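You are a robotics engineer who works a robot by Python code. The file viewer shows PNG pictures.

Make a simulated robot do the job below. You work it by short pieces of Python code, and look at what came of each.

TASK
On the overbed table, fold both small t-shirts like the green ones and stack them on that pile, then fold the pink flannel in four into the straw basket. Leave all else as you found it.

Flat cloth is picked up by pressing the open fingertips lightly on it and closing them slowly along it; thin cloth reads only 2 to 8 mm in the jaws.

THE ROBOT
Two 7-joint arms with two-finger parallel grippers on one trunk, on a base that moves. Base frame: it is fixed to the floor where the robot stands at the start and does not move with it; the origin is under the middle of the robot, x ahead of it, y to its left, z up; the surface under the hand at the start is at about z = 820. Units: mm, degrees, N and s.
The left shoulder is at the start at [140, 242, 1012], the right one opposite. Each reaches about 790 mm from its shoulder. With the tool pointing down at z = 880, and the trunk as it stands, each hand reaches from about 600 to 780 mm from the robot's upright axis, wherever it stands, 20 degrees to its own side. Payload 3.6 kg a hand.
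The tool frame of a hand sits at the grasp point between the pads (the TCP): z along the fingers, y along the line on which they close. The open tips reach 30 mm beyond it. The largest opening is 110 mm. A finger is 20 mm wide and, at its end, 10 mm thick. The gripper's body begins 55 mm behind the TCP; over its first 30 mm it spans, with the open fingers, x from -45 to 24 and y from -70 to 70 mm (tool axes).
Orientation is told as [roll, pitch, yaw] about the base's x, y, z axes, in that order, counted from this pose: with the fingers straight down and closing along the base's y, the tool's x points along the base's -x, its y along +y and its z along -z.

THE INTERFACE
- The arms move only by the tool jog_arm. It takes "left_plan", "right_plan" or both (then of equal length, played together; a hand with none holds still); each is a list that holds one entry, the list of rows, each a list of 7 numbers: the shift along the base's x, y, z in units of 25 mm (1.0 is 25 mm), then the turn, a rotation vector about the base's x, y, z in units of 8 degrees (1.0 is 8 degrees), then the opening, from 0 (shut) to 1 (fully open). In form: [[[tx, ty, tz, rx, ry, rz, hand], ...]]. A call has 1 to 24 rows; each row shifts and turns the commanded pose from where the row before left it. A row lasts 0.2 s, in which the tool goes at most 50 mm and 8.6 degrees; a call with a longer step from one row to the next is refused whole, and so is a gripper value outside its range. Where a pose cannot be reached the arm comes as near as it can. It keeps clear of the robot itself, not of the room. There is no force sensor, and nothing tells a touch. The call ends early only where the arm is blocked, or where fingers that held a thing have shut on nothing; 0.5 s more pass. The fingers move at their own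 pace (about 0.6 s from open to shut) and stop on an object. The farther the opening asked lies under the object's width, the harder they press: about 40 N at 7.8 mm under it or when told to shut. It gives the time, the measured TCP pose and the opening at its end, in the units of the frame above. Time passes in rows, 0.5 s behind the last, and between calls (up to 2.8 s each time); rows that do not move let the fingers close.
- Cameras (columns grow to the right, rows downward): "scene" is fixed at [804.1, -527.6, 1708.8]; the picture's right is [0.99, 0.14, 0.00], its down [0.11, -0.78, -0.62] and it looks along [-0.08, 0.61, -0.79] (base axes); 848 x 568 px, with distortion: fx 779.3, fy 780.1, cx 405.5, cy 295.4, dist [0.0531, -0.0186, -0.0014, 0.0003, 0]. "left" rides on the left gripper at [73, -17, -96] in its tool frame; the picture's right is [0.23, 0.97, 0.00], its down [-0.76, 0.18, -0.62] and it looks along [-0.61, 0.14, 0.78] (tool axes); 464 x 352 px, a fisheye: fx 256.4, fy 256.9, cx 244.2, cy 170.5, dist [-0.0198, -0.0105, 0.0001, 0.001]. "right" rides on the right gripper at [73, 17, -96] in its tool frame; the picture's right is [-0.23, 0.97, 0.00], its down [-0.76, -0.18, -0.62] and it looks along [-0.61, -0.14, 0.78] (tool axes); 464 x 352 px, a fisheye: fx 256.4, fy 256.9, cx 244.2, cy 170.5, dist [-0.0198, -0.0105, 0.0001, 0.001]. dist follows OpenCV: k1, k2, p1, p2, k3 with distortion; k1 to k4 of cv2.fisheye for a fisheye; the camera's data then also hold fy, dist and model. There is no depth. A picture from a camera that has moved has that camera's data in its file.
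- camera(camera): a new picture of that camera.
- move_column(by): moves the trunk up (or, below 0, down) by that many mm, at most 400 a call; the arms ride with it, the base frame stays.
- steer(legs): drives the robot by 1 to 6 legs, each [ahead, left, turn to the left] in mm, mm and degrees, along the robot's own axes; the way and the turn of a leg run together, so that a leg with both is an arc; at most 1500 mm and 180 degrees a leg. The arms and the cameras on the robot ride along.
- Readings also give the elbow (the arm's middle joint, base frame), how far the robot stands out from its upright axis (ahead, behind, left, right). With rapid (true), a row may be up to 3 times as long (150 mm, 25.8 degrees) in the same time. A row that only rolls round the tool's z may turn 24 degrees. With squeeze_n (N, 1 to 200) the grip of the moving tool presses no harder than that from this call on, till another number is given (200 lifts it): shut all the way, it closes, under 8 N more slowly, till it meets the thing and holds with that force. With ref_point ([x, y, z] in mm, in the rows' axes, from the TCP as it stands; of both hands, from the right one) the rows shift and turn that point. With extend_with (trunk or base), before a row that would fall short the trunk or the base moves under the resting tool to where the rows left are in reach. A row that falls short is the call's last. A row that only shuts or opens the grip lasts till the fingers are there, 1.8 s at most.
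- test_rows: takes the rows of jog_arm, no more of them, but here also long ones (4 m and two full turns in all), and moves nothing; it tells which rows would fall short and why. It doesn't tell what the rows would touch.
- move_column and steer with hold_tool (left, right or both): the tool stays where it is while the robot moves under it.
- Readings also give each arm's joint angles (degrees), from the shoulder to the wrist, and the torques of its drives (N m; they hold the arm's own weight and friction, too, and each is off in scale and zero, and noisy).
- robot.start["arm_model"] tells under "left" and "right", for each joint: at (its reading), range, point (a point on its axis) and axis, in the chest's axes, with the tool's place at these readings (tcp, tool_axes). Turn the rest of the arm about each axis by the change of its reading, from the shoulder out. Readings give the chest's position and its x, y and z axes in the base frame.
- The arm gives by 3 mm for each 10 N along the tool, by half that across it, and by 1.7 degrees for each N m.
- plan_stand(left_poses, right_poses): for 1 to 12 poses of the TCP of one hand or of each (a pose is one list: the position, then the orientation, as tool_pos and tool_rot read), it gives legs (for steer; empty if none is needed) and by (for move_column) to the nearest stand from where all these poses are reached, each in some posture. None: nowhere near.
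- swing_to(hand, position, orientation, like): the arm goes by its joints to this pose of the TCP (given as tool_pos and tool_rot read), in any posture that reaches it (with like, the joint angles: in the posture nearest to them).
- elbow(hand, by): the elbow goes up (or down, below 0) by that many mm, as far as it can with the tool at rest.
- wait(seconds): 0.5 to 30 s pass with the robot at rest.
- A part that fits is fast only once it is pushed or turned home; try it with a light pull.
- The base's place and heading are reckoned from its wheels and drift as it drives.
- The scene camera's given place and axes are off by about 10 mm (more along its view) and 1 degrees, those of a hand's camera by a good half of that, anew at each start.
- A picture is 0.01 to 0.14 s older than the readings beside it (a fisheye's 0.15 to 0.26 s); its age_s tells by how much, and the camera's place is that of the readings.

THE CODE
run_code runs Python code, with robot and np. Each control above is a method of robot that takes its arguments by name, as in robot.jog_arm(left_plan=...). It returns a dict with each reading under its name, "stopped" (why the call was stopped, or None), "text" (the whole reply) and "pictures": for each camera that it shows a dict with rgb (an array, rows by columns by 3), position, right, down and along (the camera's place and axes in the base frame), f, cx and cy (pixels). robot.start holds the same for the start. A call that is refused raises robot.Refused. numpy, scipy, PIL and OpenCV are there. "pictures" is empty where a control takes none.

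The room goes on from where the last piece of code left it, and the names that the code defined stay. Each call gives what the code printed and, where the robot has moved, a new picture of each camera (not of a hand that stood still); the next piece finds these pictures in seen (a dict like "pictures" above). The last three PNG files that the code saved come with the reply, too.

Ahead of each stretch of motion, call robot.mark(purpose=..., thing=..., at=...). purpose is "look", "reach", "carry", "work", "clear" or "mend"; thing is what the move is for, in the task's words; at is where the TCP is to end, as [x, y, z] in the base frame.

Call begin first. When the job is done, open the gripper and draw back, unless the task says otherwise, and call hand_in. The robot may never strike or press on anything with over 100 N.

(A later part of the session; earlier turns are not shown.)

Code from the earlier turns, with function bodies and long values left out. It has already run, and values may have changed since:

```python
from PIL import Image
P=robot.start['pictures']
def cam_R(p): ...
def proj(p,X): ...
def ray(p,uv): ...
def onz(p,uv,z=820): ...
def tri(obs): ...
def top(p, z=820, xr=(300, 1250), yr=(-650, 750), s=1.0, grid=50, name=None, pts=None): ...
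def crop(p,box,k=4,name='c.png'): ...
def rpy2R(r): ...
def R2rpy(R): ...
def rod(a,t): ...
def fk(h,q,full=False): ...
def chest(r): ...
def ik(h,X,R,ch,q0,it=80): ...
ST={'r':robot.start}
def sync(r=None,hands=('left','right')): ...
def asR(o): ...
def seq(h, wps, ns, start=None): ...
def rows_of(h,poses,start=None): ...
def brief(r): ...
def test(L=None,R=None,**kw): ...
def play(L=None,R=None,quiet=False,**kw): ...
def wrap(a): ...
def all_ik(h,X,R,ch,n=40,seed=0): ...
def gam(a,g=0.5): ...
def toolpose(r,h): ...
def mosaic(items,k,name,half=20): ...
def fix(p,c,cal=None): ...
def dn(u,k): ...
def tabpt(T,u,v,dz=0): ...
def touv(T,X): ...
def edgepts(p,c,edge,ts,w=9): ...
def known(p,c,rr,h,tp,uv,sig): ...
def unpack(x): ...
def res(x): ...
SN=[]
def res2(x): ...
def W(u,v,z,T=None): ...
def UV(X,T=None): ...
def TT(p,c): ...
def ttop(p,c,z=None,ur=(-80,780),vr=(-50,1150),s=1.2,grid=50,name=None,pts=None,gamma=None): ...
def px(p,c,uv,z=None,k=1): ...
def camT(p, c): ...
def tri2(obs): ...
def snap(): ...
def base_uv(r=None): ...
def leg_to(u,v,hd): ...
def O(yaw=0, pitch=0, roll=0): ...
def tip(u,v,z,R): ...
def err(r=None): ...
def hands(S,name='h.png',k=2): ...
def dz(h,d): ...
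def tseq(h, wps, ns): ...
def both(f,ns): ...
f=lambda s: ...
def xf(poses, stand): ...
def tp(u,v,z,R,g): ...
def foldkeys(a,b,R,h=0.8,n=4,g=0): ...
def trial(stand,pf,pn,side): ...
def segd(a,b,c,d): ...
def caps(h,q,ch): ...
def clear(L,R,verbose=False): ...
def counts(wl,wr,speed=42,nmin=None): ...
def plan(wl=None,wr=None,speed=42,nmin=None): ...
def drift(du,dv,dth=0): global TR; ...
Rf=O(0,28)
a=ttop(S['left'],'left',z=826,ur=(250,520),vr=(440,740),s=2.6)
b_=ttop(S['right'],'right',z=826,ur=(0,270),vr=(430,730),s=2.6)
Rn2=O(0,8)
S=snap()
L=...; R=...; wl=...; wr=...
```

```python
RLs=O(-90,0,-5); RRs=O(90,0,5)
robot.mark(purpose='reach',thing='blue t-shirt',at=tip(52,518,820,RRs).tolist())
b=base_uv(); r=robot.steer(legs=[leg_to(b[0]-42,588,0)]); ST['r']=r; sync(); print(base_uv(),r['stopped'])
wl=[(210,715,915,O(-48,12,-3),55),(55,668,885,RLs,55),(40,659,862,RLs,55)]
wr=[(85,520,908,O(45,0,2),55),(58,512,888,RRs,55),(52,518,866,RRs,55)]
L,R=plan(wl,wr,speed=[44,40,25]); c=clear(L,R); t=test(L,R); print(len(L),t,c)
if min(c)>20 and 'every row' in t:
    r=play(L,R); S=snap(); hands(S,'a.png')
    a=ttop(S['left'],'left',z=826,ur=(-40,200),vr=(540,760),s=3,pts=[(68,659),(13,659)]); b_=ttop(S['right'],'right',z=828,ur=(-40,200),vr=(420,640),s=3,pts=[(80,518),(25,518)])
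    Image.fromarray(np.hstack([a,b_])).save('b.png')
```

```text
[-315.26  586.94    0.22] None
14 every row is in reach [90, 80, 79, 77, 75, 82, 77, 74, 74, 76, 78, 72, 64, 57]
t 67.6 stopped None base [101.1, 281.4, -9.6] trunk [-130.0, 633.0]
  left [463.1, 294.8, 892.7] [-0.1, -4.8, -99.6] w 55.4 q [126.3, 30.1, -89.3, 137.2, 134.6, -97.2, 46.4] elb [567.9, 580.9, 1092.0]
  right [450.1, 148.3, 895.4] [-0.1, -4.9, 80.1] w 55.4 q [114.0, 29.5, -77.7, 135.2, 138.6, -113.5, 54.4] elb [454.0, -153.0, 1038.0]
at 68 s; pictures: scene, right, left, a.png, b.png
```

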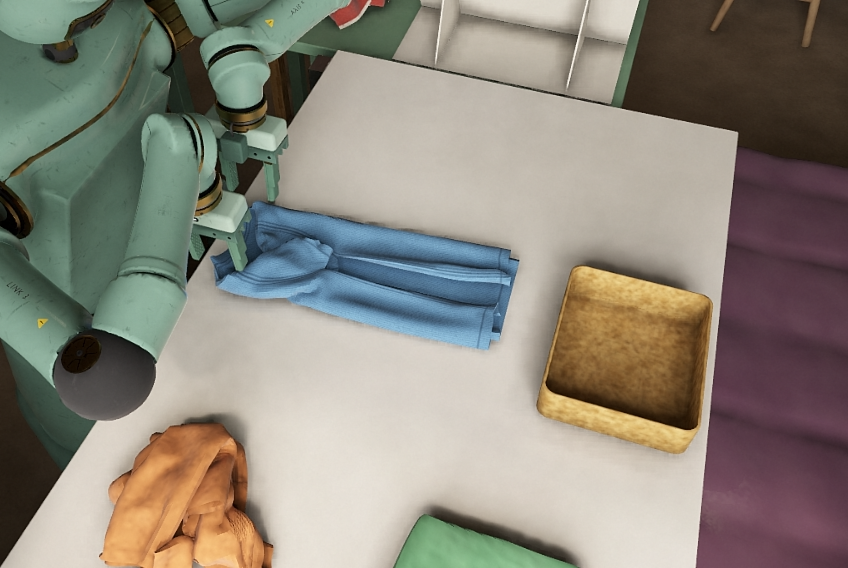

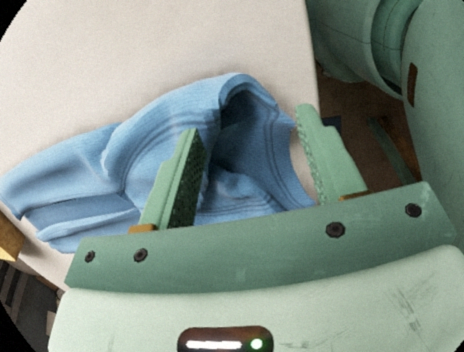

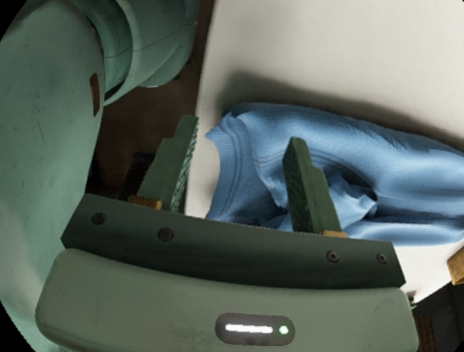

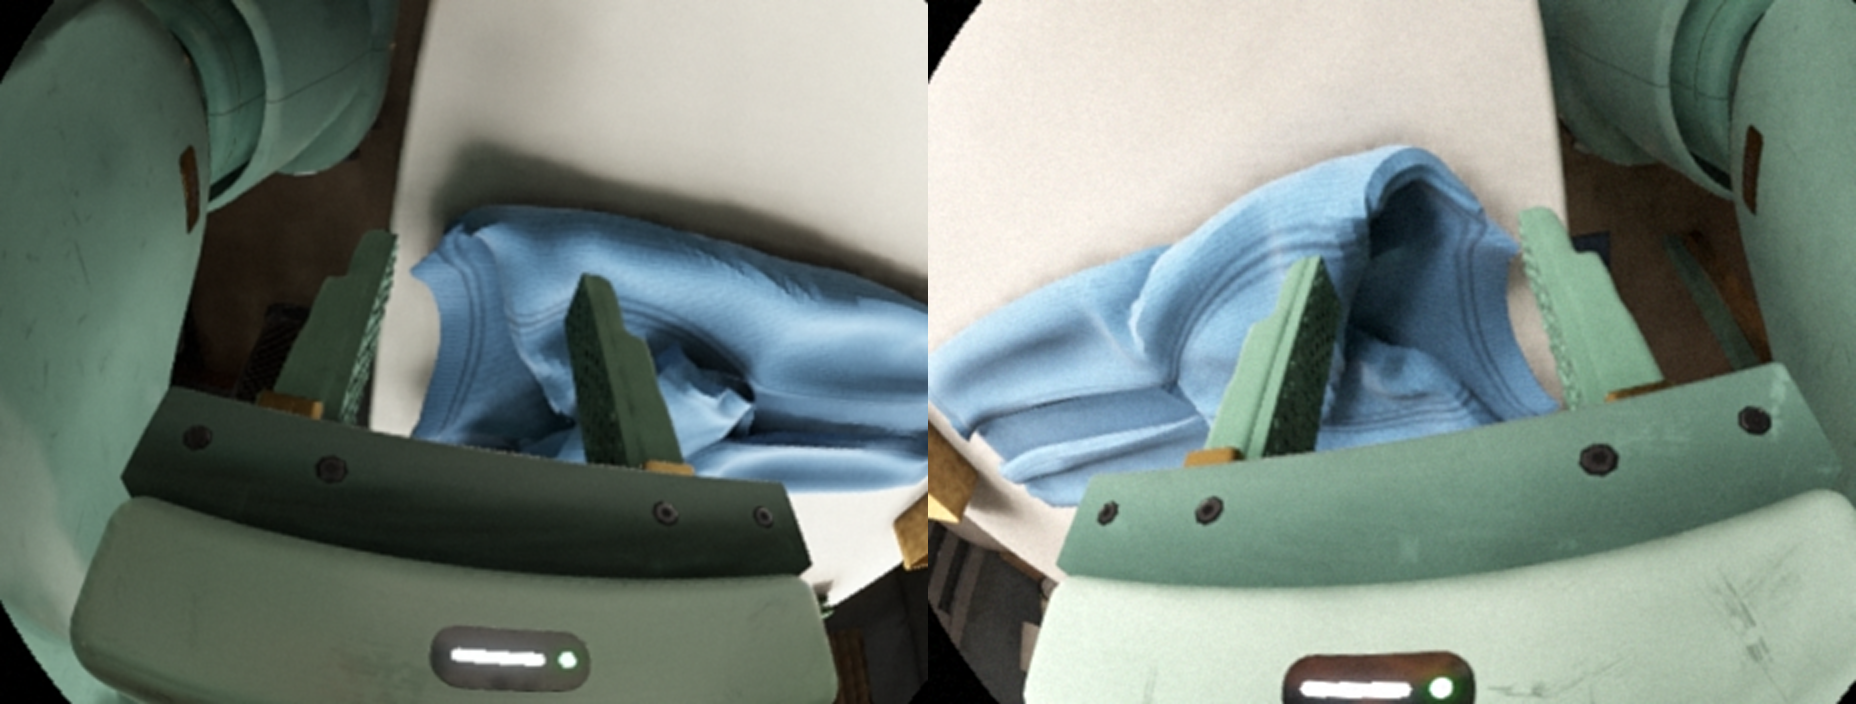

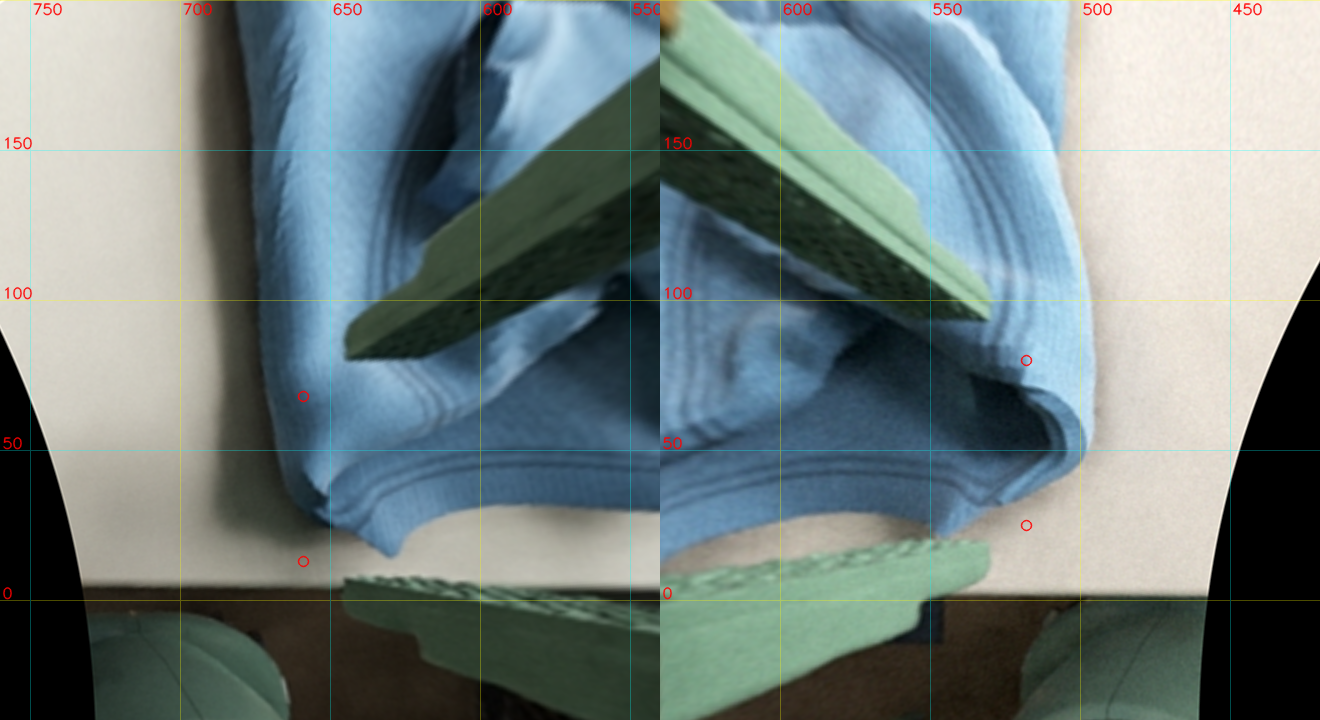

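```python
L,R=plan([(39,656,838,RLs,55),(39,656,820,RLs,55),(64,656,820,RLs,0),(64,656,820,RLs,0)],[(54,516,840,RRs,57),(54,516,820.5,RRs,57),(80,516,820.5,RRs,0),(80,516,820.5,RRs,0)],speed=[30,13,30,30],nmin=[1,2,6,1])
print(test(L,R))
r=play(L,R,quiet=True); err(); S=snap(); hands(S,'a.png')
```

```text
every row is in reach
   left cmd z 849.9 meas-cmd [-2.23  0.06  4.21] tq [9.67, 1.1, 3.32, -0.97, -0.33, -0.5, -0.02] w 8.2
   right cmd z 850.4 meas-cmd [-1.33  0.39  2.91] tq [9.07, 1.68, 4.41, -0.45, -0.45, -0.34, -0.01] w 8.8
at 70 s; pictures: scene, right, left, a.png
```

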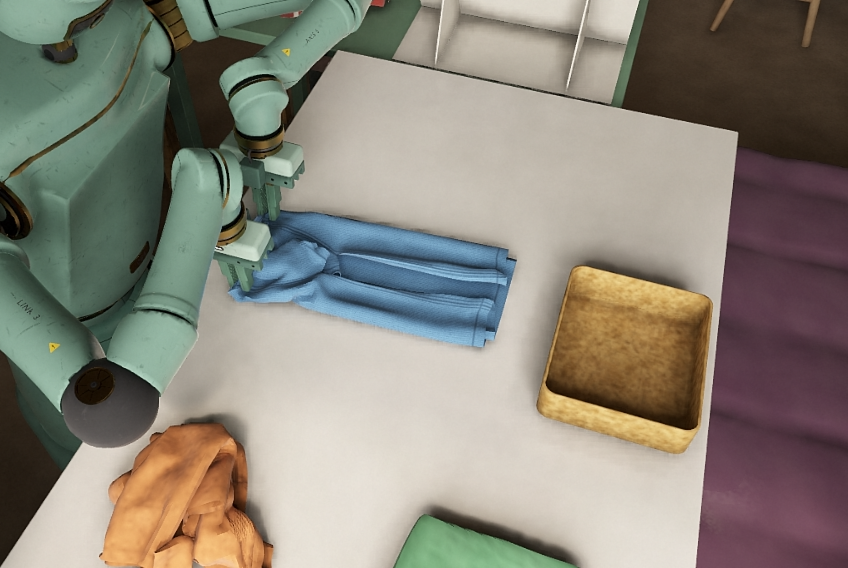

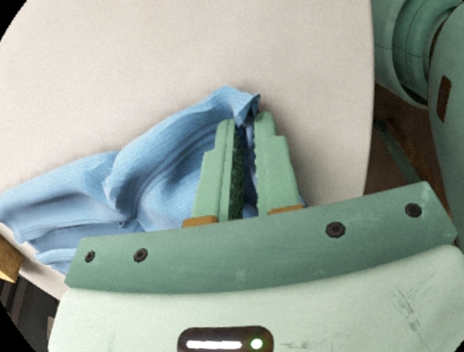

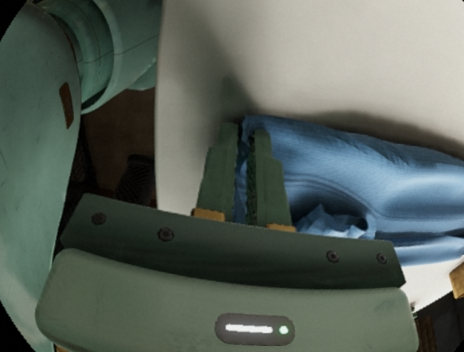

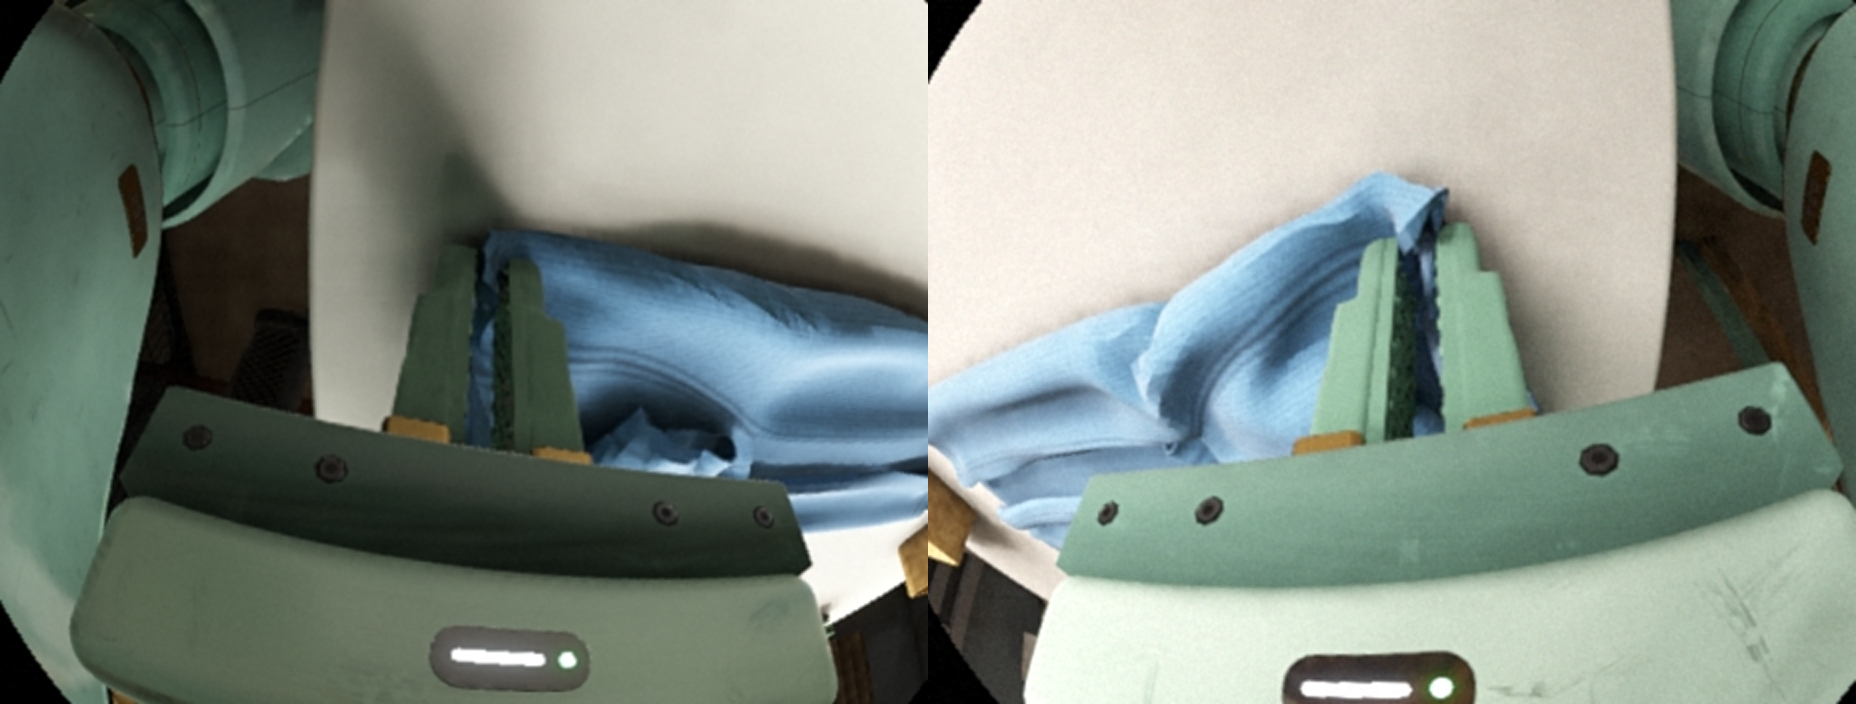

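```python
wl=[(75,657,870,O(-90,0,-6),0),(125,659,930,O(-90,0,-8),0),(225,664,968,O(-90,0,-10),0),(330,669,935,O(-90,0,-10),0),(385,672,885,O(-90,0,-10),0),(399,673,858,O(-90,0,-10),0)]
wr=[(90,516,870,O(90,0,6),0),(135,518,930,O(90,0,8),0),(230,523,968,O(90,0,10),0),(330,528,935,O(90,0,10),0),(384,531,885,O(90,0,10),0),(397,532,858,O(90,0,10),0)]
L,R=plan(wl,wr,speed=[26,36,38,38,36,20]); c=clear(L,R); t=test(L,R); print(len(L),t,c)
robot.mark(purpose='work',thing='blue t-shirt',at=R[-1][0].tolist())
if min(c)>20 and 'every row' in t:
    r=play(L,R); S=snap(); hands(S,'a.png'); ttop(S['scene'],'scene',z=830,ur=(150,550),vr=(400,800),s=2.5,name='c.png')
```

```text
16 every row is in reach [59, 63, 66, 69, 73, 76, 79, 83, 83, 83, 83, 83, 83, 83, 83, 83]
t 73.5 stopped None base [101.1, 281.4, -9.6] trunk [-130.0, 633.0]
  left [819.2, 250.7, 887.8] [-0.2, -10.2, -100.0] w 3.8 q [113.1, 4.3, -80.1, 33.5, 130.3, -114.6, -22.4] elb [584.1, 440.1, 1033.0]
  right [792.0, 100.7, 887.2] [0.1, -10.0, 80.3] w 4.8 q [109.7, -1.4, -64.8, 29.5, 117.4, -120.0, -19.1] elb [508.0, 2.2, 1022.1]
at 74 s; pictures: scene, right, left, a.png, c.png
```

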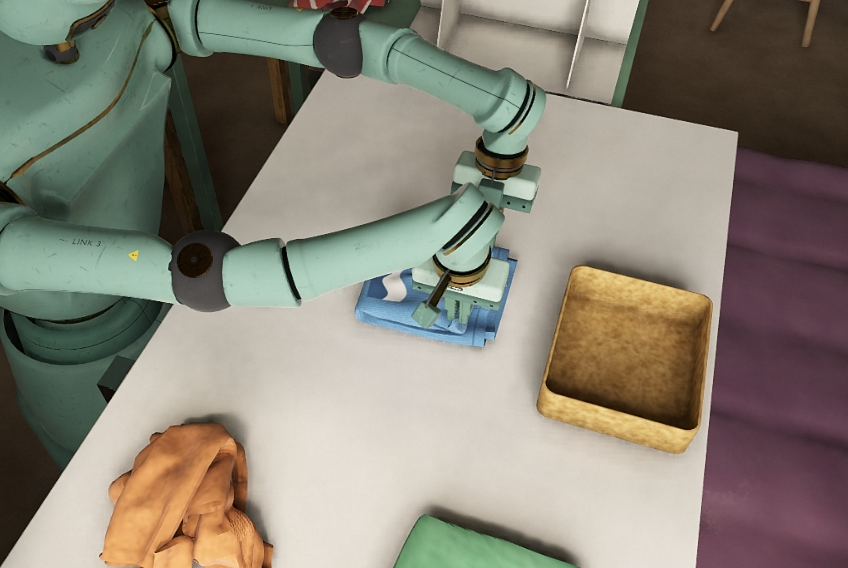

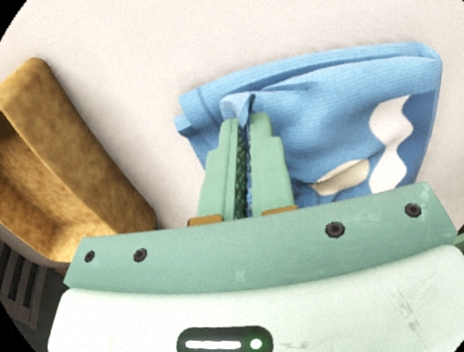

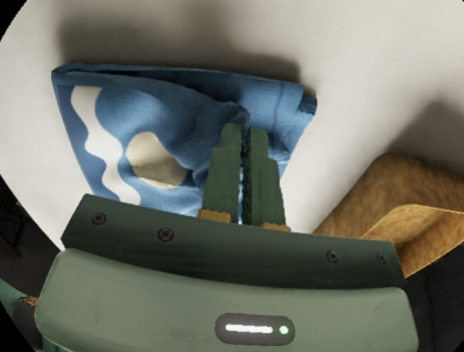

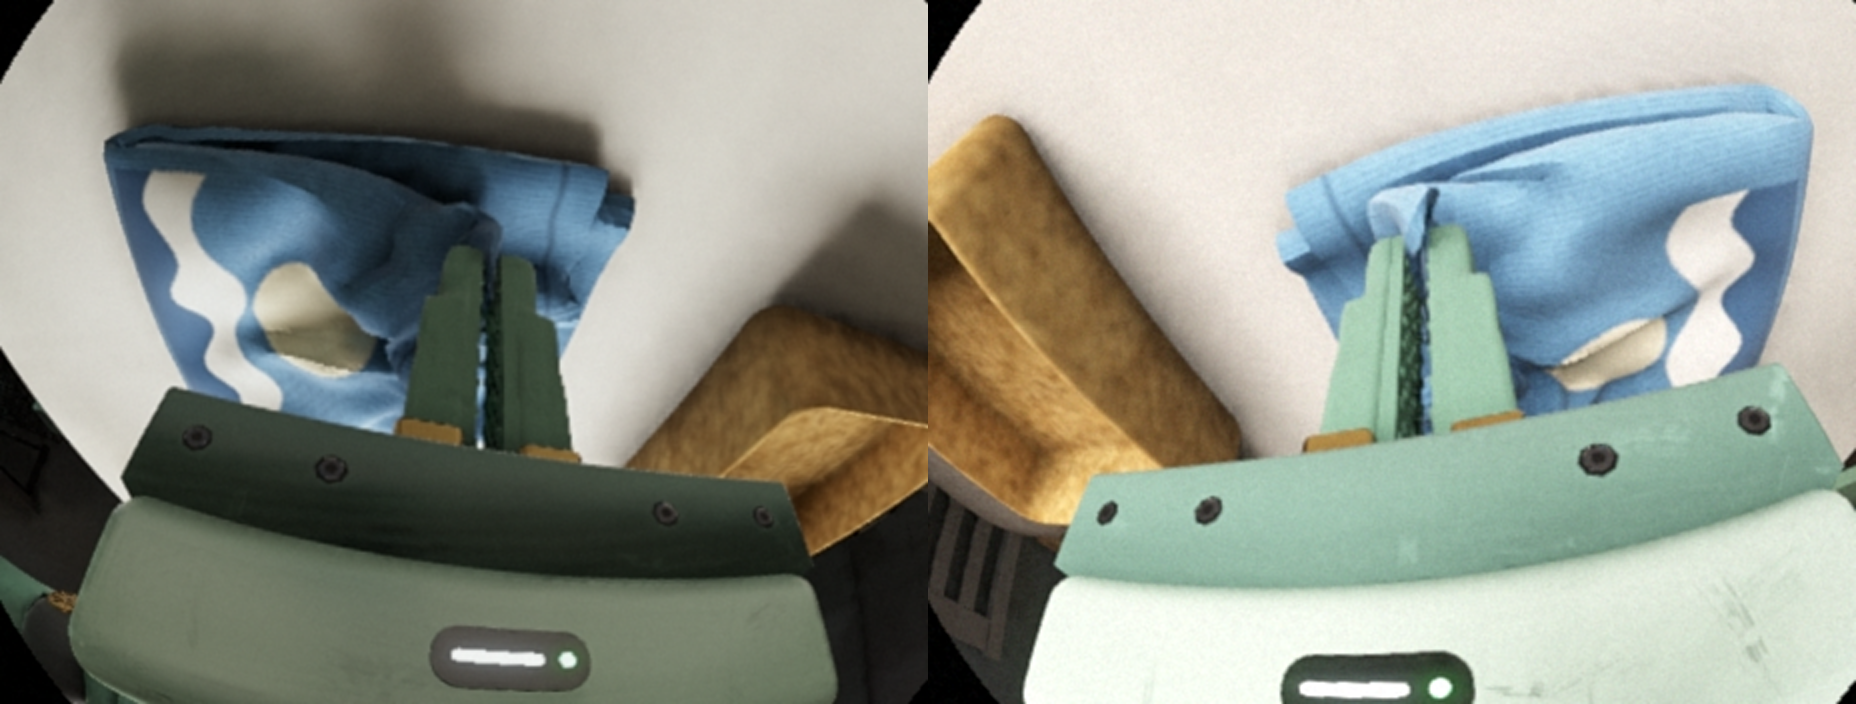

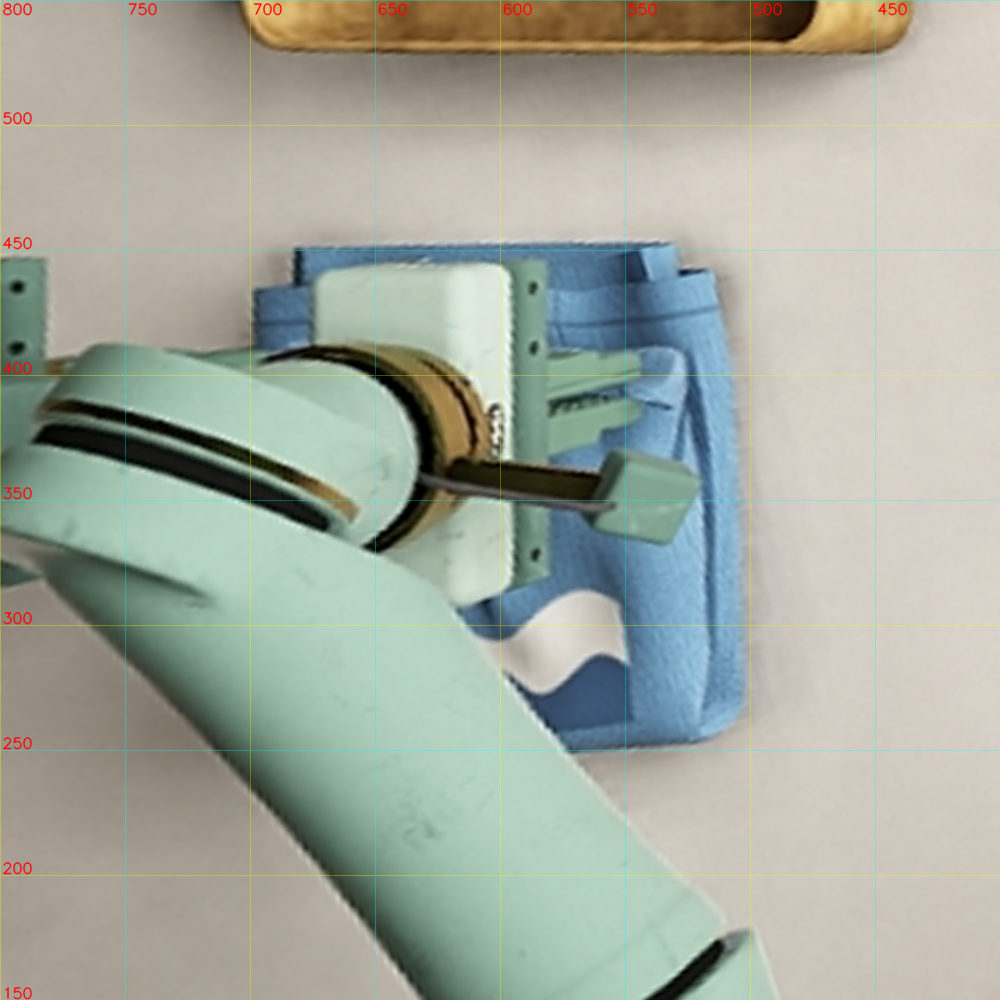

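```python
wl=[(397,677,847,O(-90,1,-10),0),(419,677,846,O(-90,6,-10),45),(452,677,848,O(-90,14,-10),50),(420,715,925,O(-80,14,-10),55)]
wr=[(396,527,847,O(90,1,10),0),(418,527,846,O(90,6,10),45),(451,527,848,O(90,14,10),50),(400,490,925,O(80,12,10),55)]
L,R=plan(wl,wr,speed=[20,20,20,35],nmin=[1,3,2,1]); c=clear(L,R); t=test(L,R); print(len(L),t,c)
robot.mark(purpose='clear',thing='blue t-shirt',at=R[-1][0].tolist())
if min(c)>20 and 'every row' in t:
    r=play(L,R); S=snap(); hands(S,'a.png')
    a=ttop(S['left'],'left',z=840,ur=(200,500),vr=(470,750),s=2.8); b_=ttop(S['right'],'right',z=840,ur=(200,500),vr=(470,750),s=2.8)
    Image.fromarray(np.hstack([a,b_])).save('b.png')
```

```text
9 every row is in reach [92, 92, 92, 91, 91, 90, 114, 133, 153]
t 77.5 stopped None base [101.0, 281.4, -9.6] trunk [-130.0, 633.0]
  left [840.6, 289.3, 954.5] [12.0, -12.5, -89.9] w 53.2 q [118.7, 17.2, -81.6, 52.9, 123.1, -104.9, -9.6] elb [585.0, 511.1, 1063.1]
  right [781.9, 60.0, 953.1] [-10.4, -12.1, 70.1] w 54.8 q [111.3, 14.3, -65.3, 57.6, 116.3, -118.0, 2.1] elb [490.1, -80.9, 1032.1]
at 77 s; pictures: scene, right, left, a.png, b.png
```

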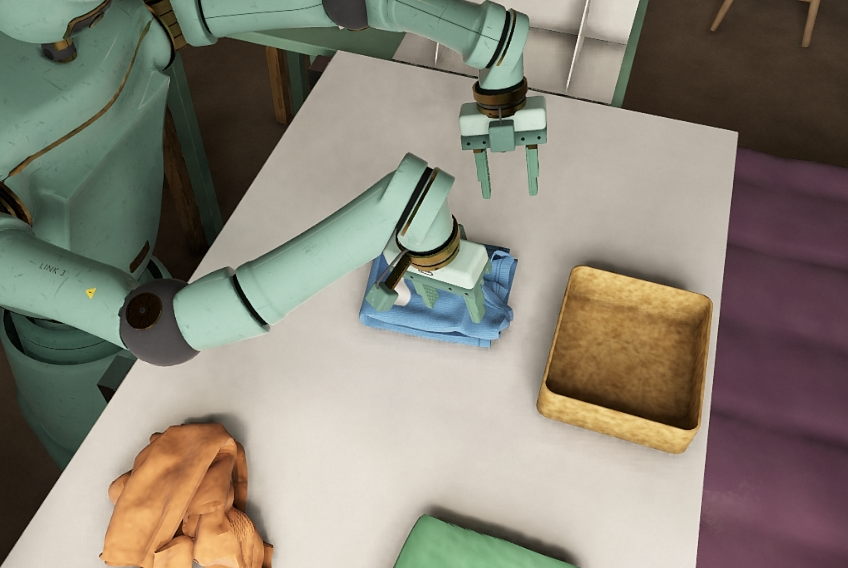

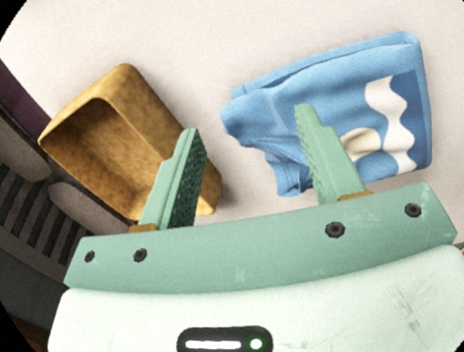

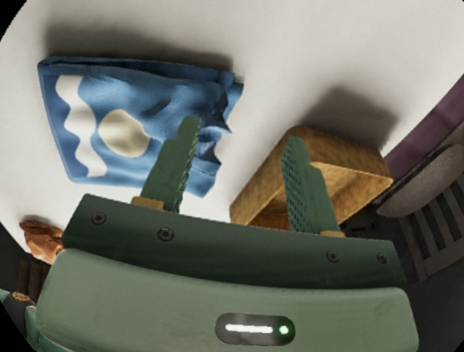

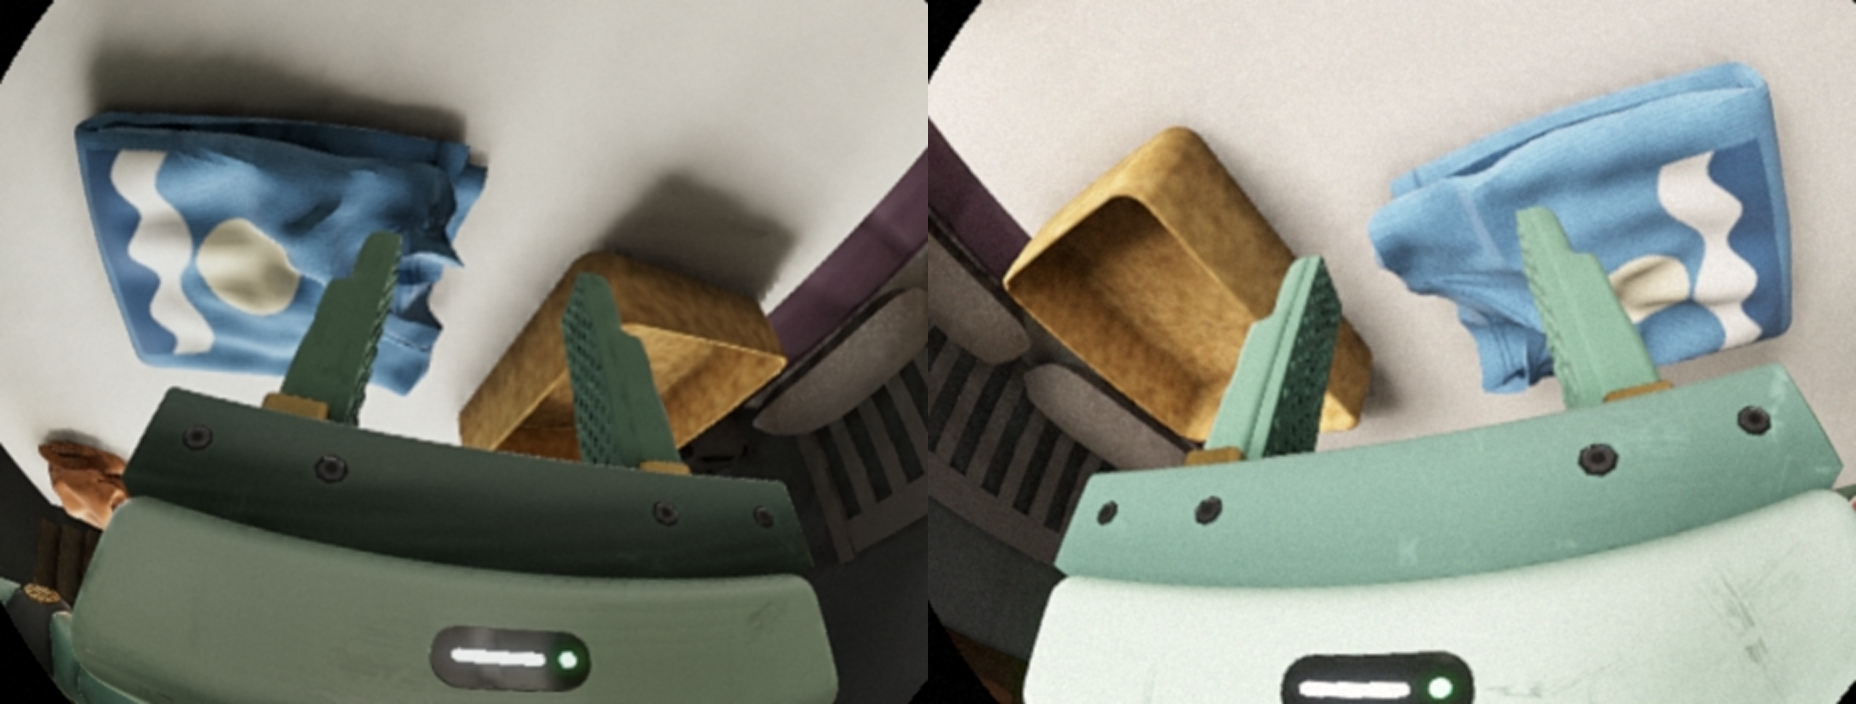

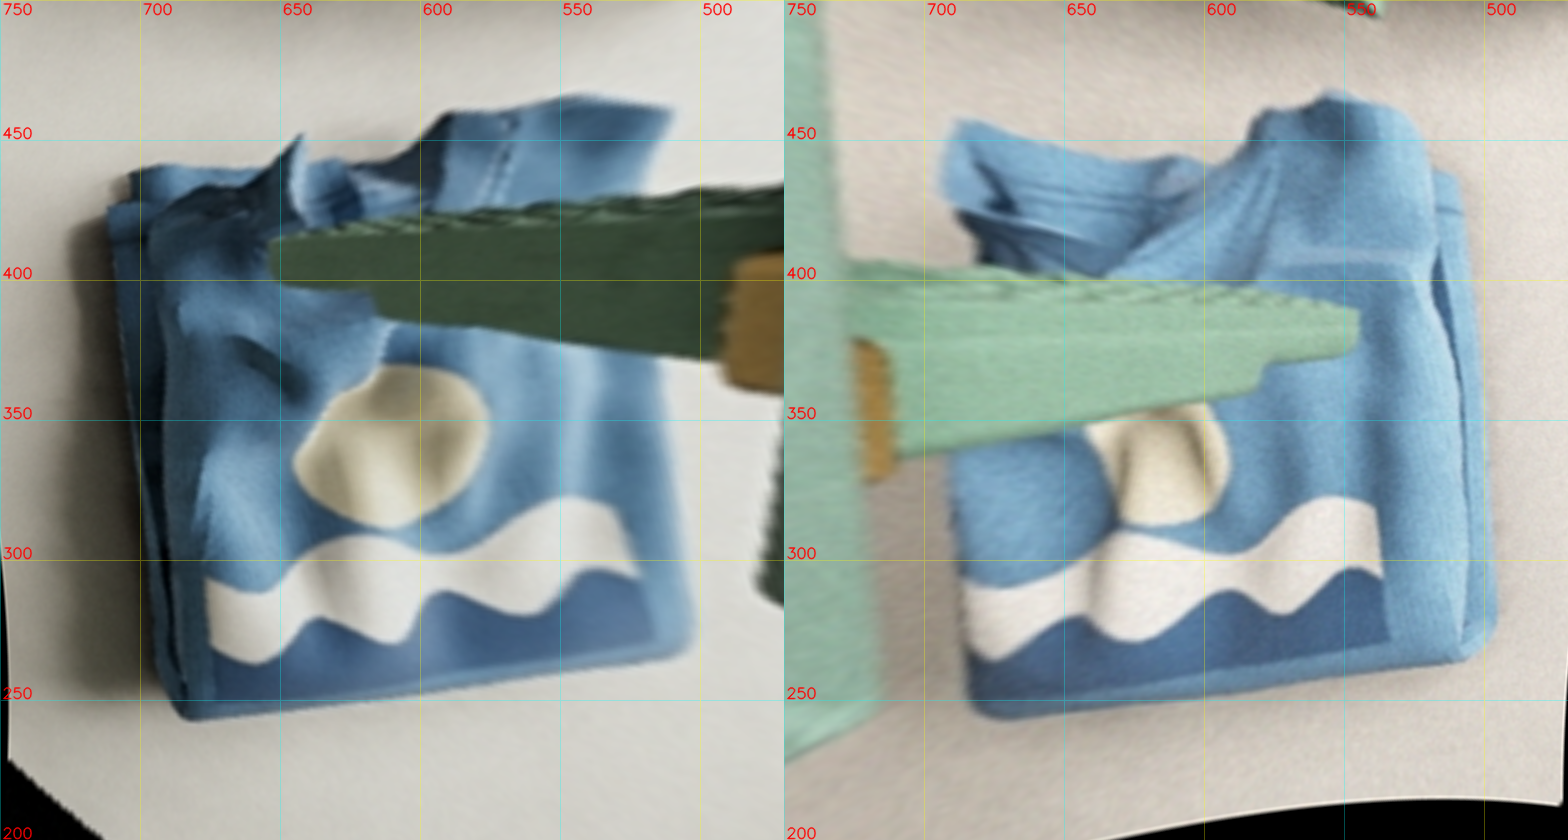

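```python
ims=[np.array(crop(gam(p['rgb'],0.5),(20,300,200,480),4)) for p in (P['scene'],SN[0]['scene'],S['scene'])]
Image.fromarray(np.hstack(ims)).resize((1890,630)).save('a.png')
print(len(SN),[ (i,s['r']['clock']) for i,s in enumerate(SN)])
ims=[np.array(crop(gam(SN[i]['left']['rgb'],0.45),(0,0,260,352),3)) for i in (6,len(SN)-4)]
Image.fromarray(np.hstack(ims)).save('b.png')
ims=[np.array(crop(gam(SN[i]['right']['rgb'],0.45),(230,0,464,352),3)) for i in (6,len(SN)-4)]
Image.fromarray(np.hstack(ims)).save('c.png')
print(ST['r']['stands out'])
```

```text
20 [(0, 12.9), (1, 14.6), (2, 23.0), (3, 26.2), (4, 30.7), (5, 35.8), (6, 38.1), (7, 41.4), (8, 44.0), (9, 46.9), (10, 49.6), (11, 54.9), (12, 57.1), (13, 58.4), (14, 60.7), (15, 62.8), (16, 67.6), (17, 69.8), (18, 73.5), (19, 77.5)]
[770.0, 310.0, 380.0, 370.0]
at 77 s; pictures: a.png, b.png, c.png
```

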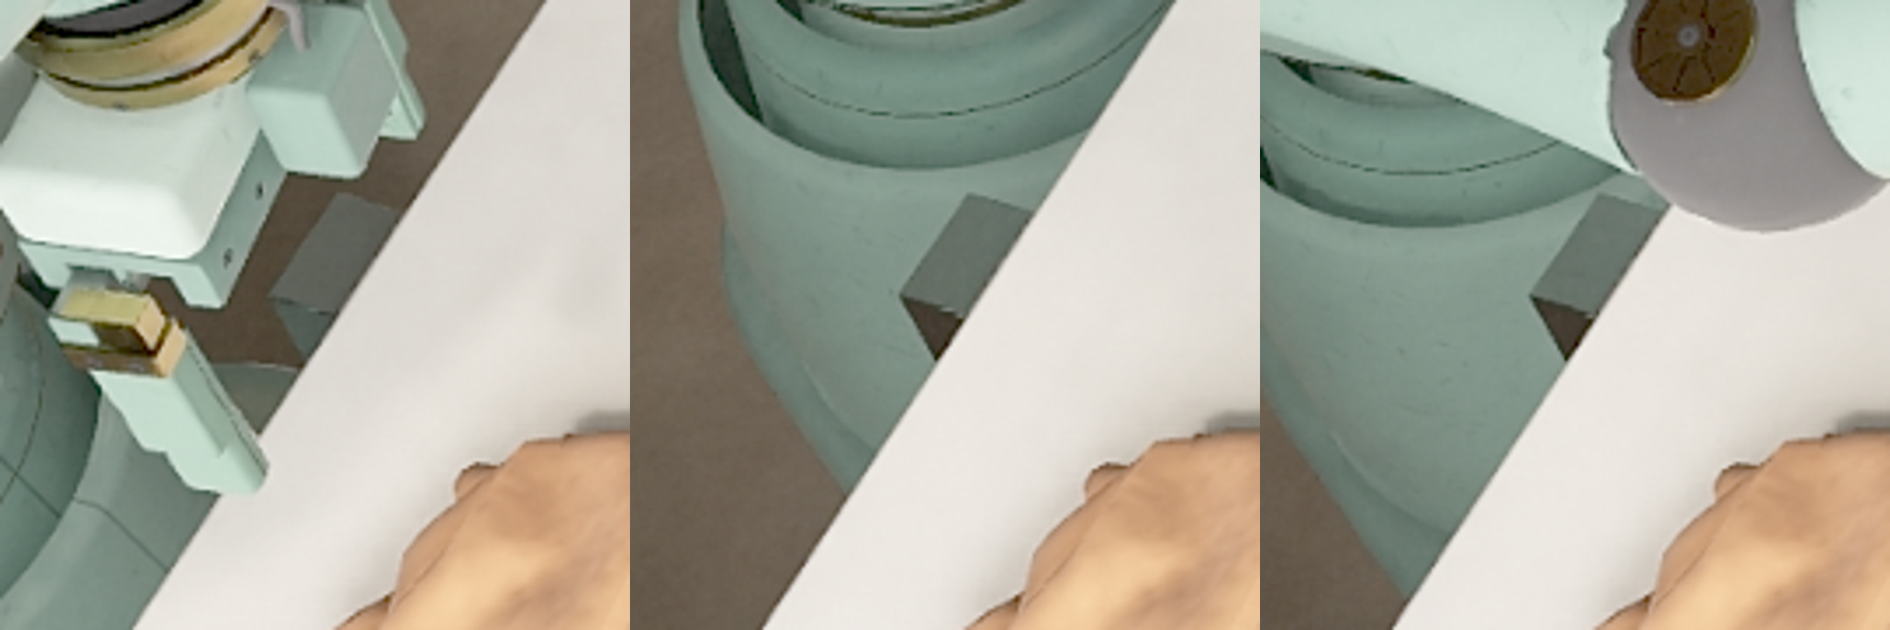

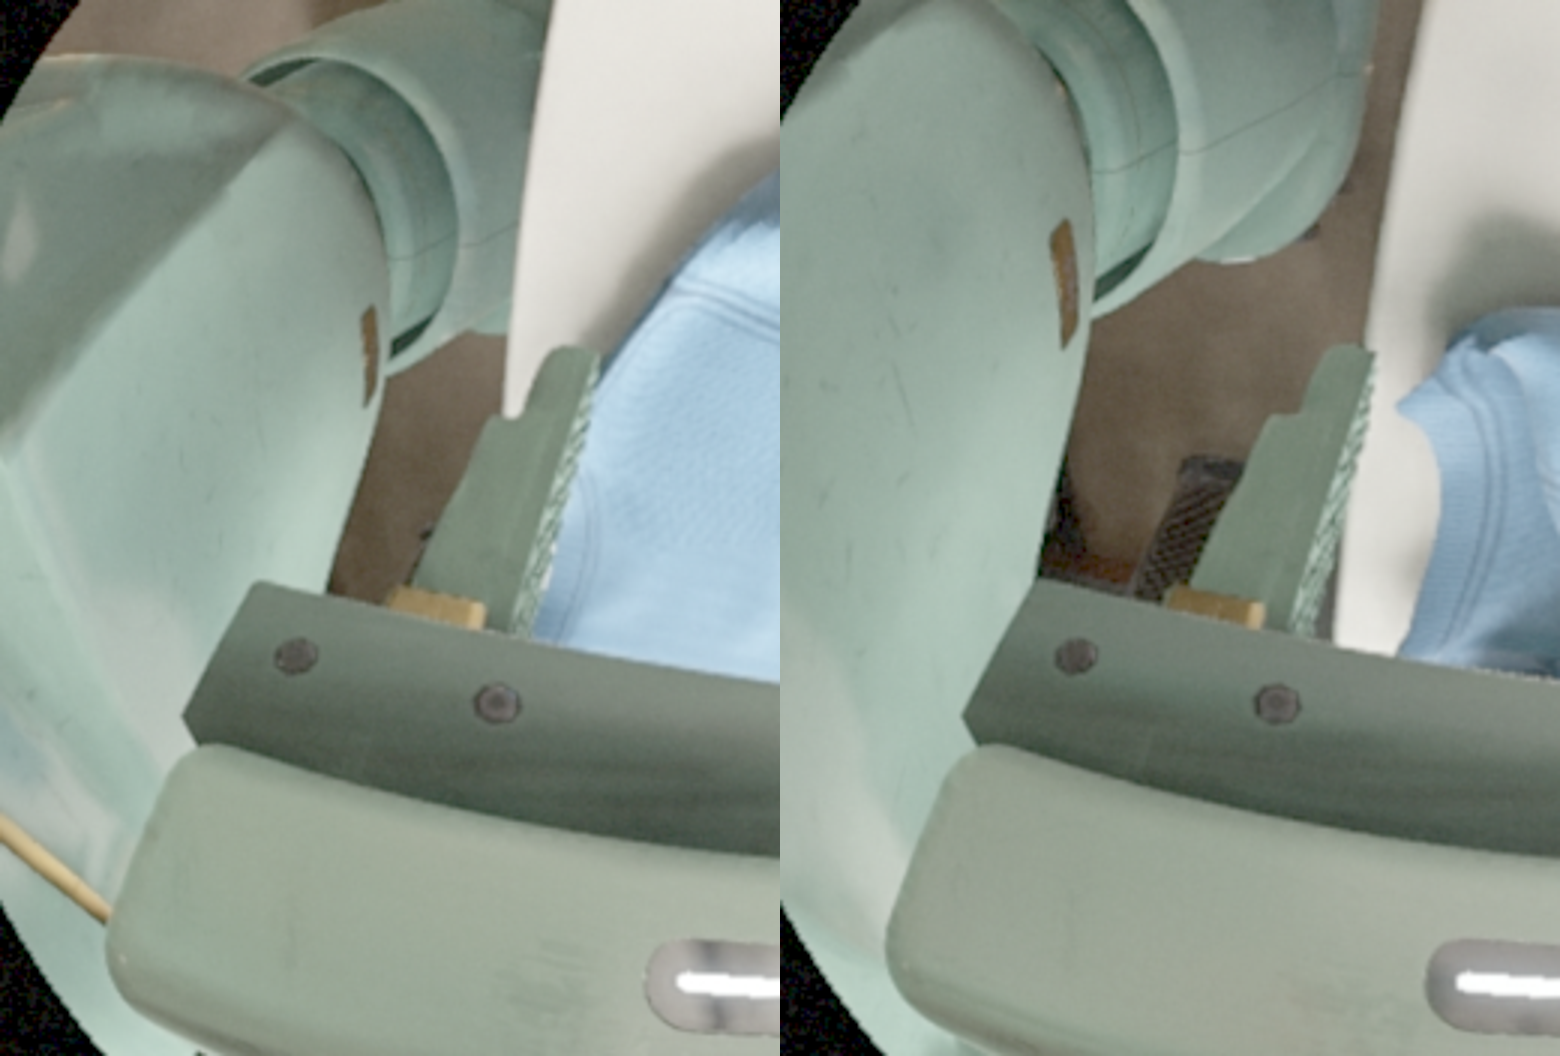

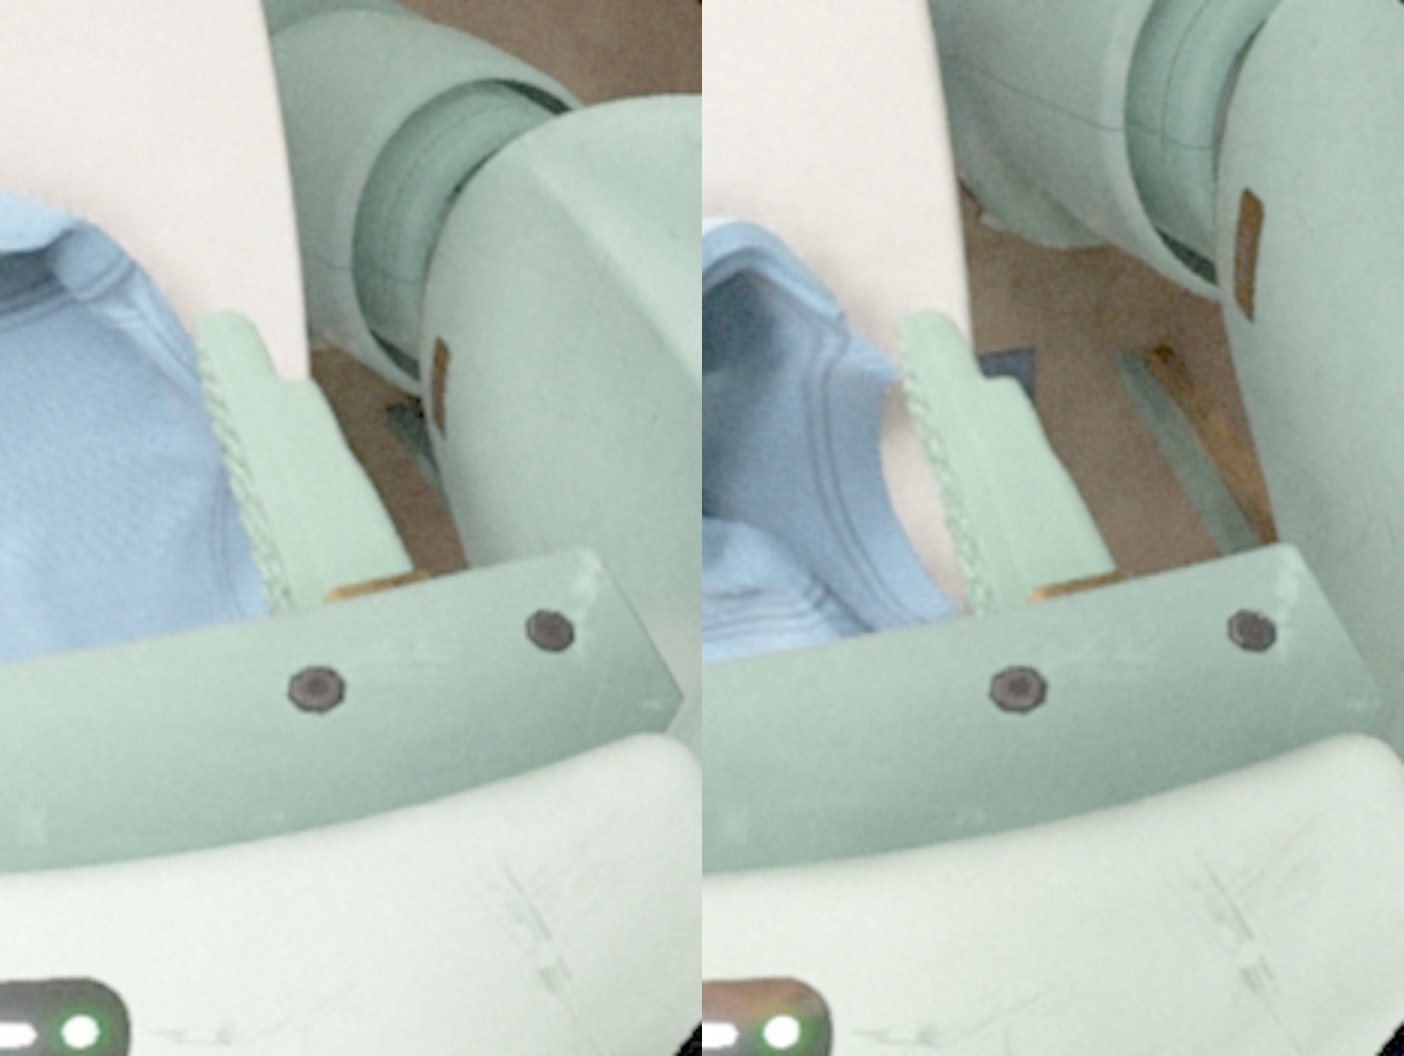

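```python
A,B=SN[16],SN[17]
print('mesh thing',px(A['left'],'left',[(400/3,457/3),(462/3,460/3)],0),px(B['left'],'left',[(128,156),(154,160)],0))
print(tri2([(A['left'],'left',(402/3,457/3)),(B['left'],'left',(128.5,156))]))
for z in (0,100,200,300):
    print(z,'base outline L',(px(A['left'],'left',[(420/3,258/3),(470/3,262/3),(520/3,232/3),(570/3,160/3),(588/3,60/3),(535/3,238/3),(570/3,190/3)],z)-base_uv()[:2]).round().tolist())
    print(z,'base outline R',(px(A['right'],'right',[(230+(1100-702)/3,245/3),(230+(1030-702)/3,240/3),(230+(985-702)/3,215/3),(230+(962-702)/3,175/3)],z)-base_uv()[:2]).round().tolist())
for z in (790,750,700): print(z,'box',px(P['scene'],'scene',[(20+270/3.5,300+296/3.5),(20+337/3.5,300+193/3.5)],z))
a=ttop(A['left'],'left',z=0,ur=(-700,200),vr=(-600,1000),s=0.9,grid=100,gamma=0.45); Image.fromarray(a).save('a.png')
a=ttop(B['left'],'left',z=0,ur=(-700,200),vr=(-600,1000),s=0.9,grid=100,gamma=0.45); Image.fromarray(a).save('b.png')
crop(gam(SN[19]['left']['rgb'],0.45),(0,180,120,352),7,'c.png');
```

```text
mesh thing [[-411.4 -180.3]
 [-289.9 -160.1]] [[-410.4 -182.9]
 [-260.3 -178.4]]
(array([-397.1, -159.4,   22.3]), [1.0, 1.0])
0 base outline L [[-46.0, -363.0], [34.0, -359.0], [107.0, -299.0], [165.0, -180.0], [168.0, -36.0], [129.0, -305.0], [171.0, -223.0]]
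0 base outline R [[-80.0, 375.0], [33.0, 350.0], [98.0, 300.0], [125.0, 234.0]]
100 base outline L [[-7.0, -310.0], [65.0, -306.0], [130.0, -252.0], [183.0, -145.0], [185.0, -16.0], [151.0, -257.0], [188.0, -184.0]]
100 base outline R [[-36.0, 322.0], [66.0, 299.0], [124.0, 254.0], [148.0, 195.0]]
200 base outline L [[32.0, -257.0], [96.0, -253.0], [154.0, -205.0], [200.0, -110.0], [203.0, 4.0], [172.0, -210.0], [205.0, -145.0]]
200 base outline R [[7.0, 268.0], [98.0, 249.0], [150.0, 208.0], [171.0, 156.0]]
300 base outline L [[71.0, -203.0], [127.0, -200.0], [177.0, -159.0], [218.0, -76.0], [220.0, 24.0], [193.0, -163.0], [222.0, -106.0]]
300 base outline R [[51.0, 215.0], [130.0, 198.0], [175.0, 163.0], [194.0, 117.0]]
790 box [[-44.  316.5]
 [-44.9 366.5]]
750 box [[-68.4 334.3]
 [-69.4 386.5]]
700 box [[-99.  356.6]
 [-99.9 411.5]]
at 77 s; pictures: a.png, b.png, c.png
```

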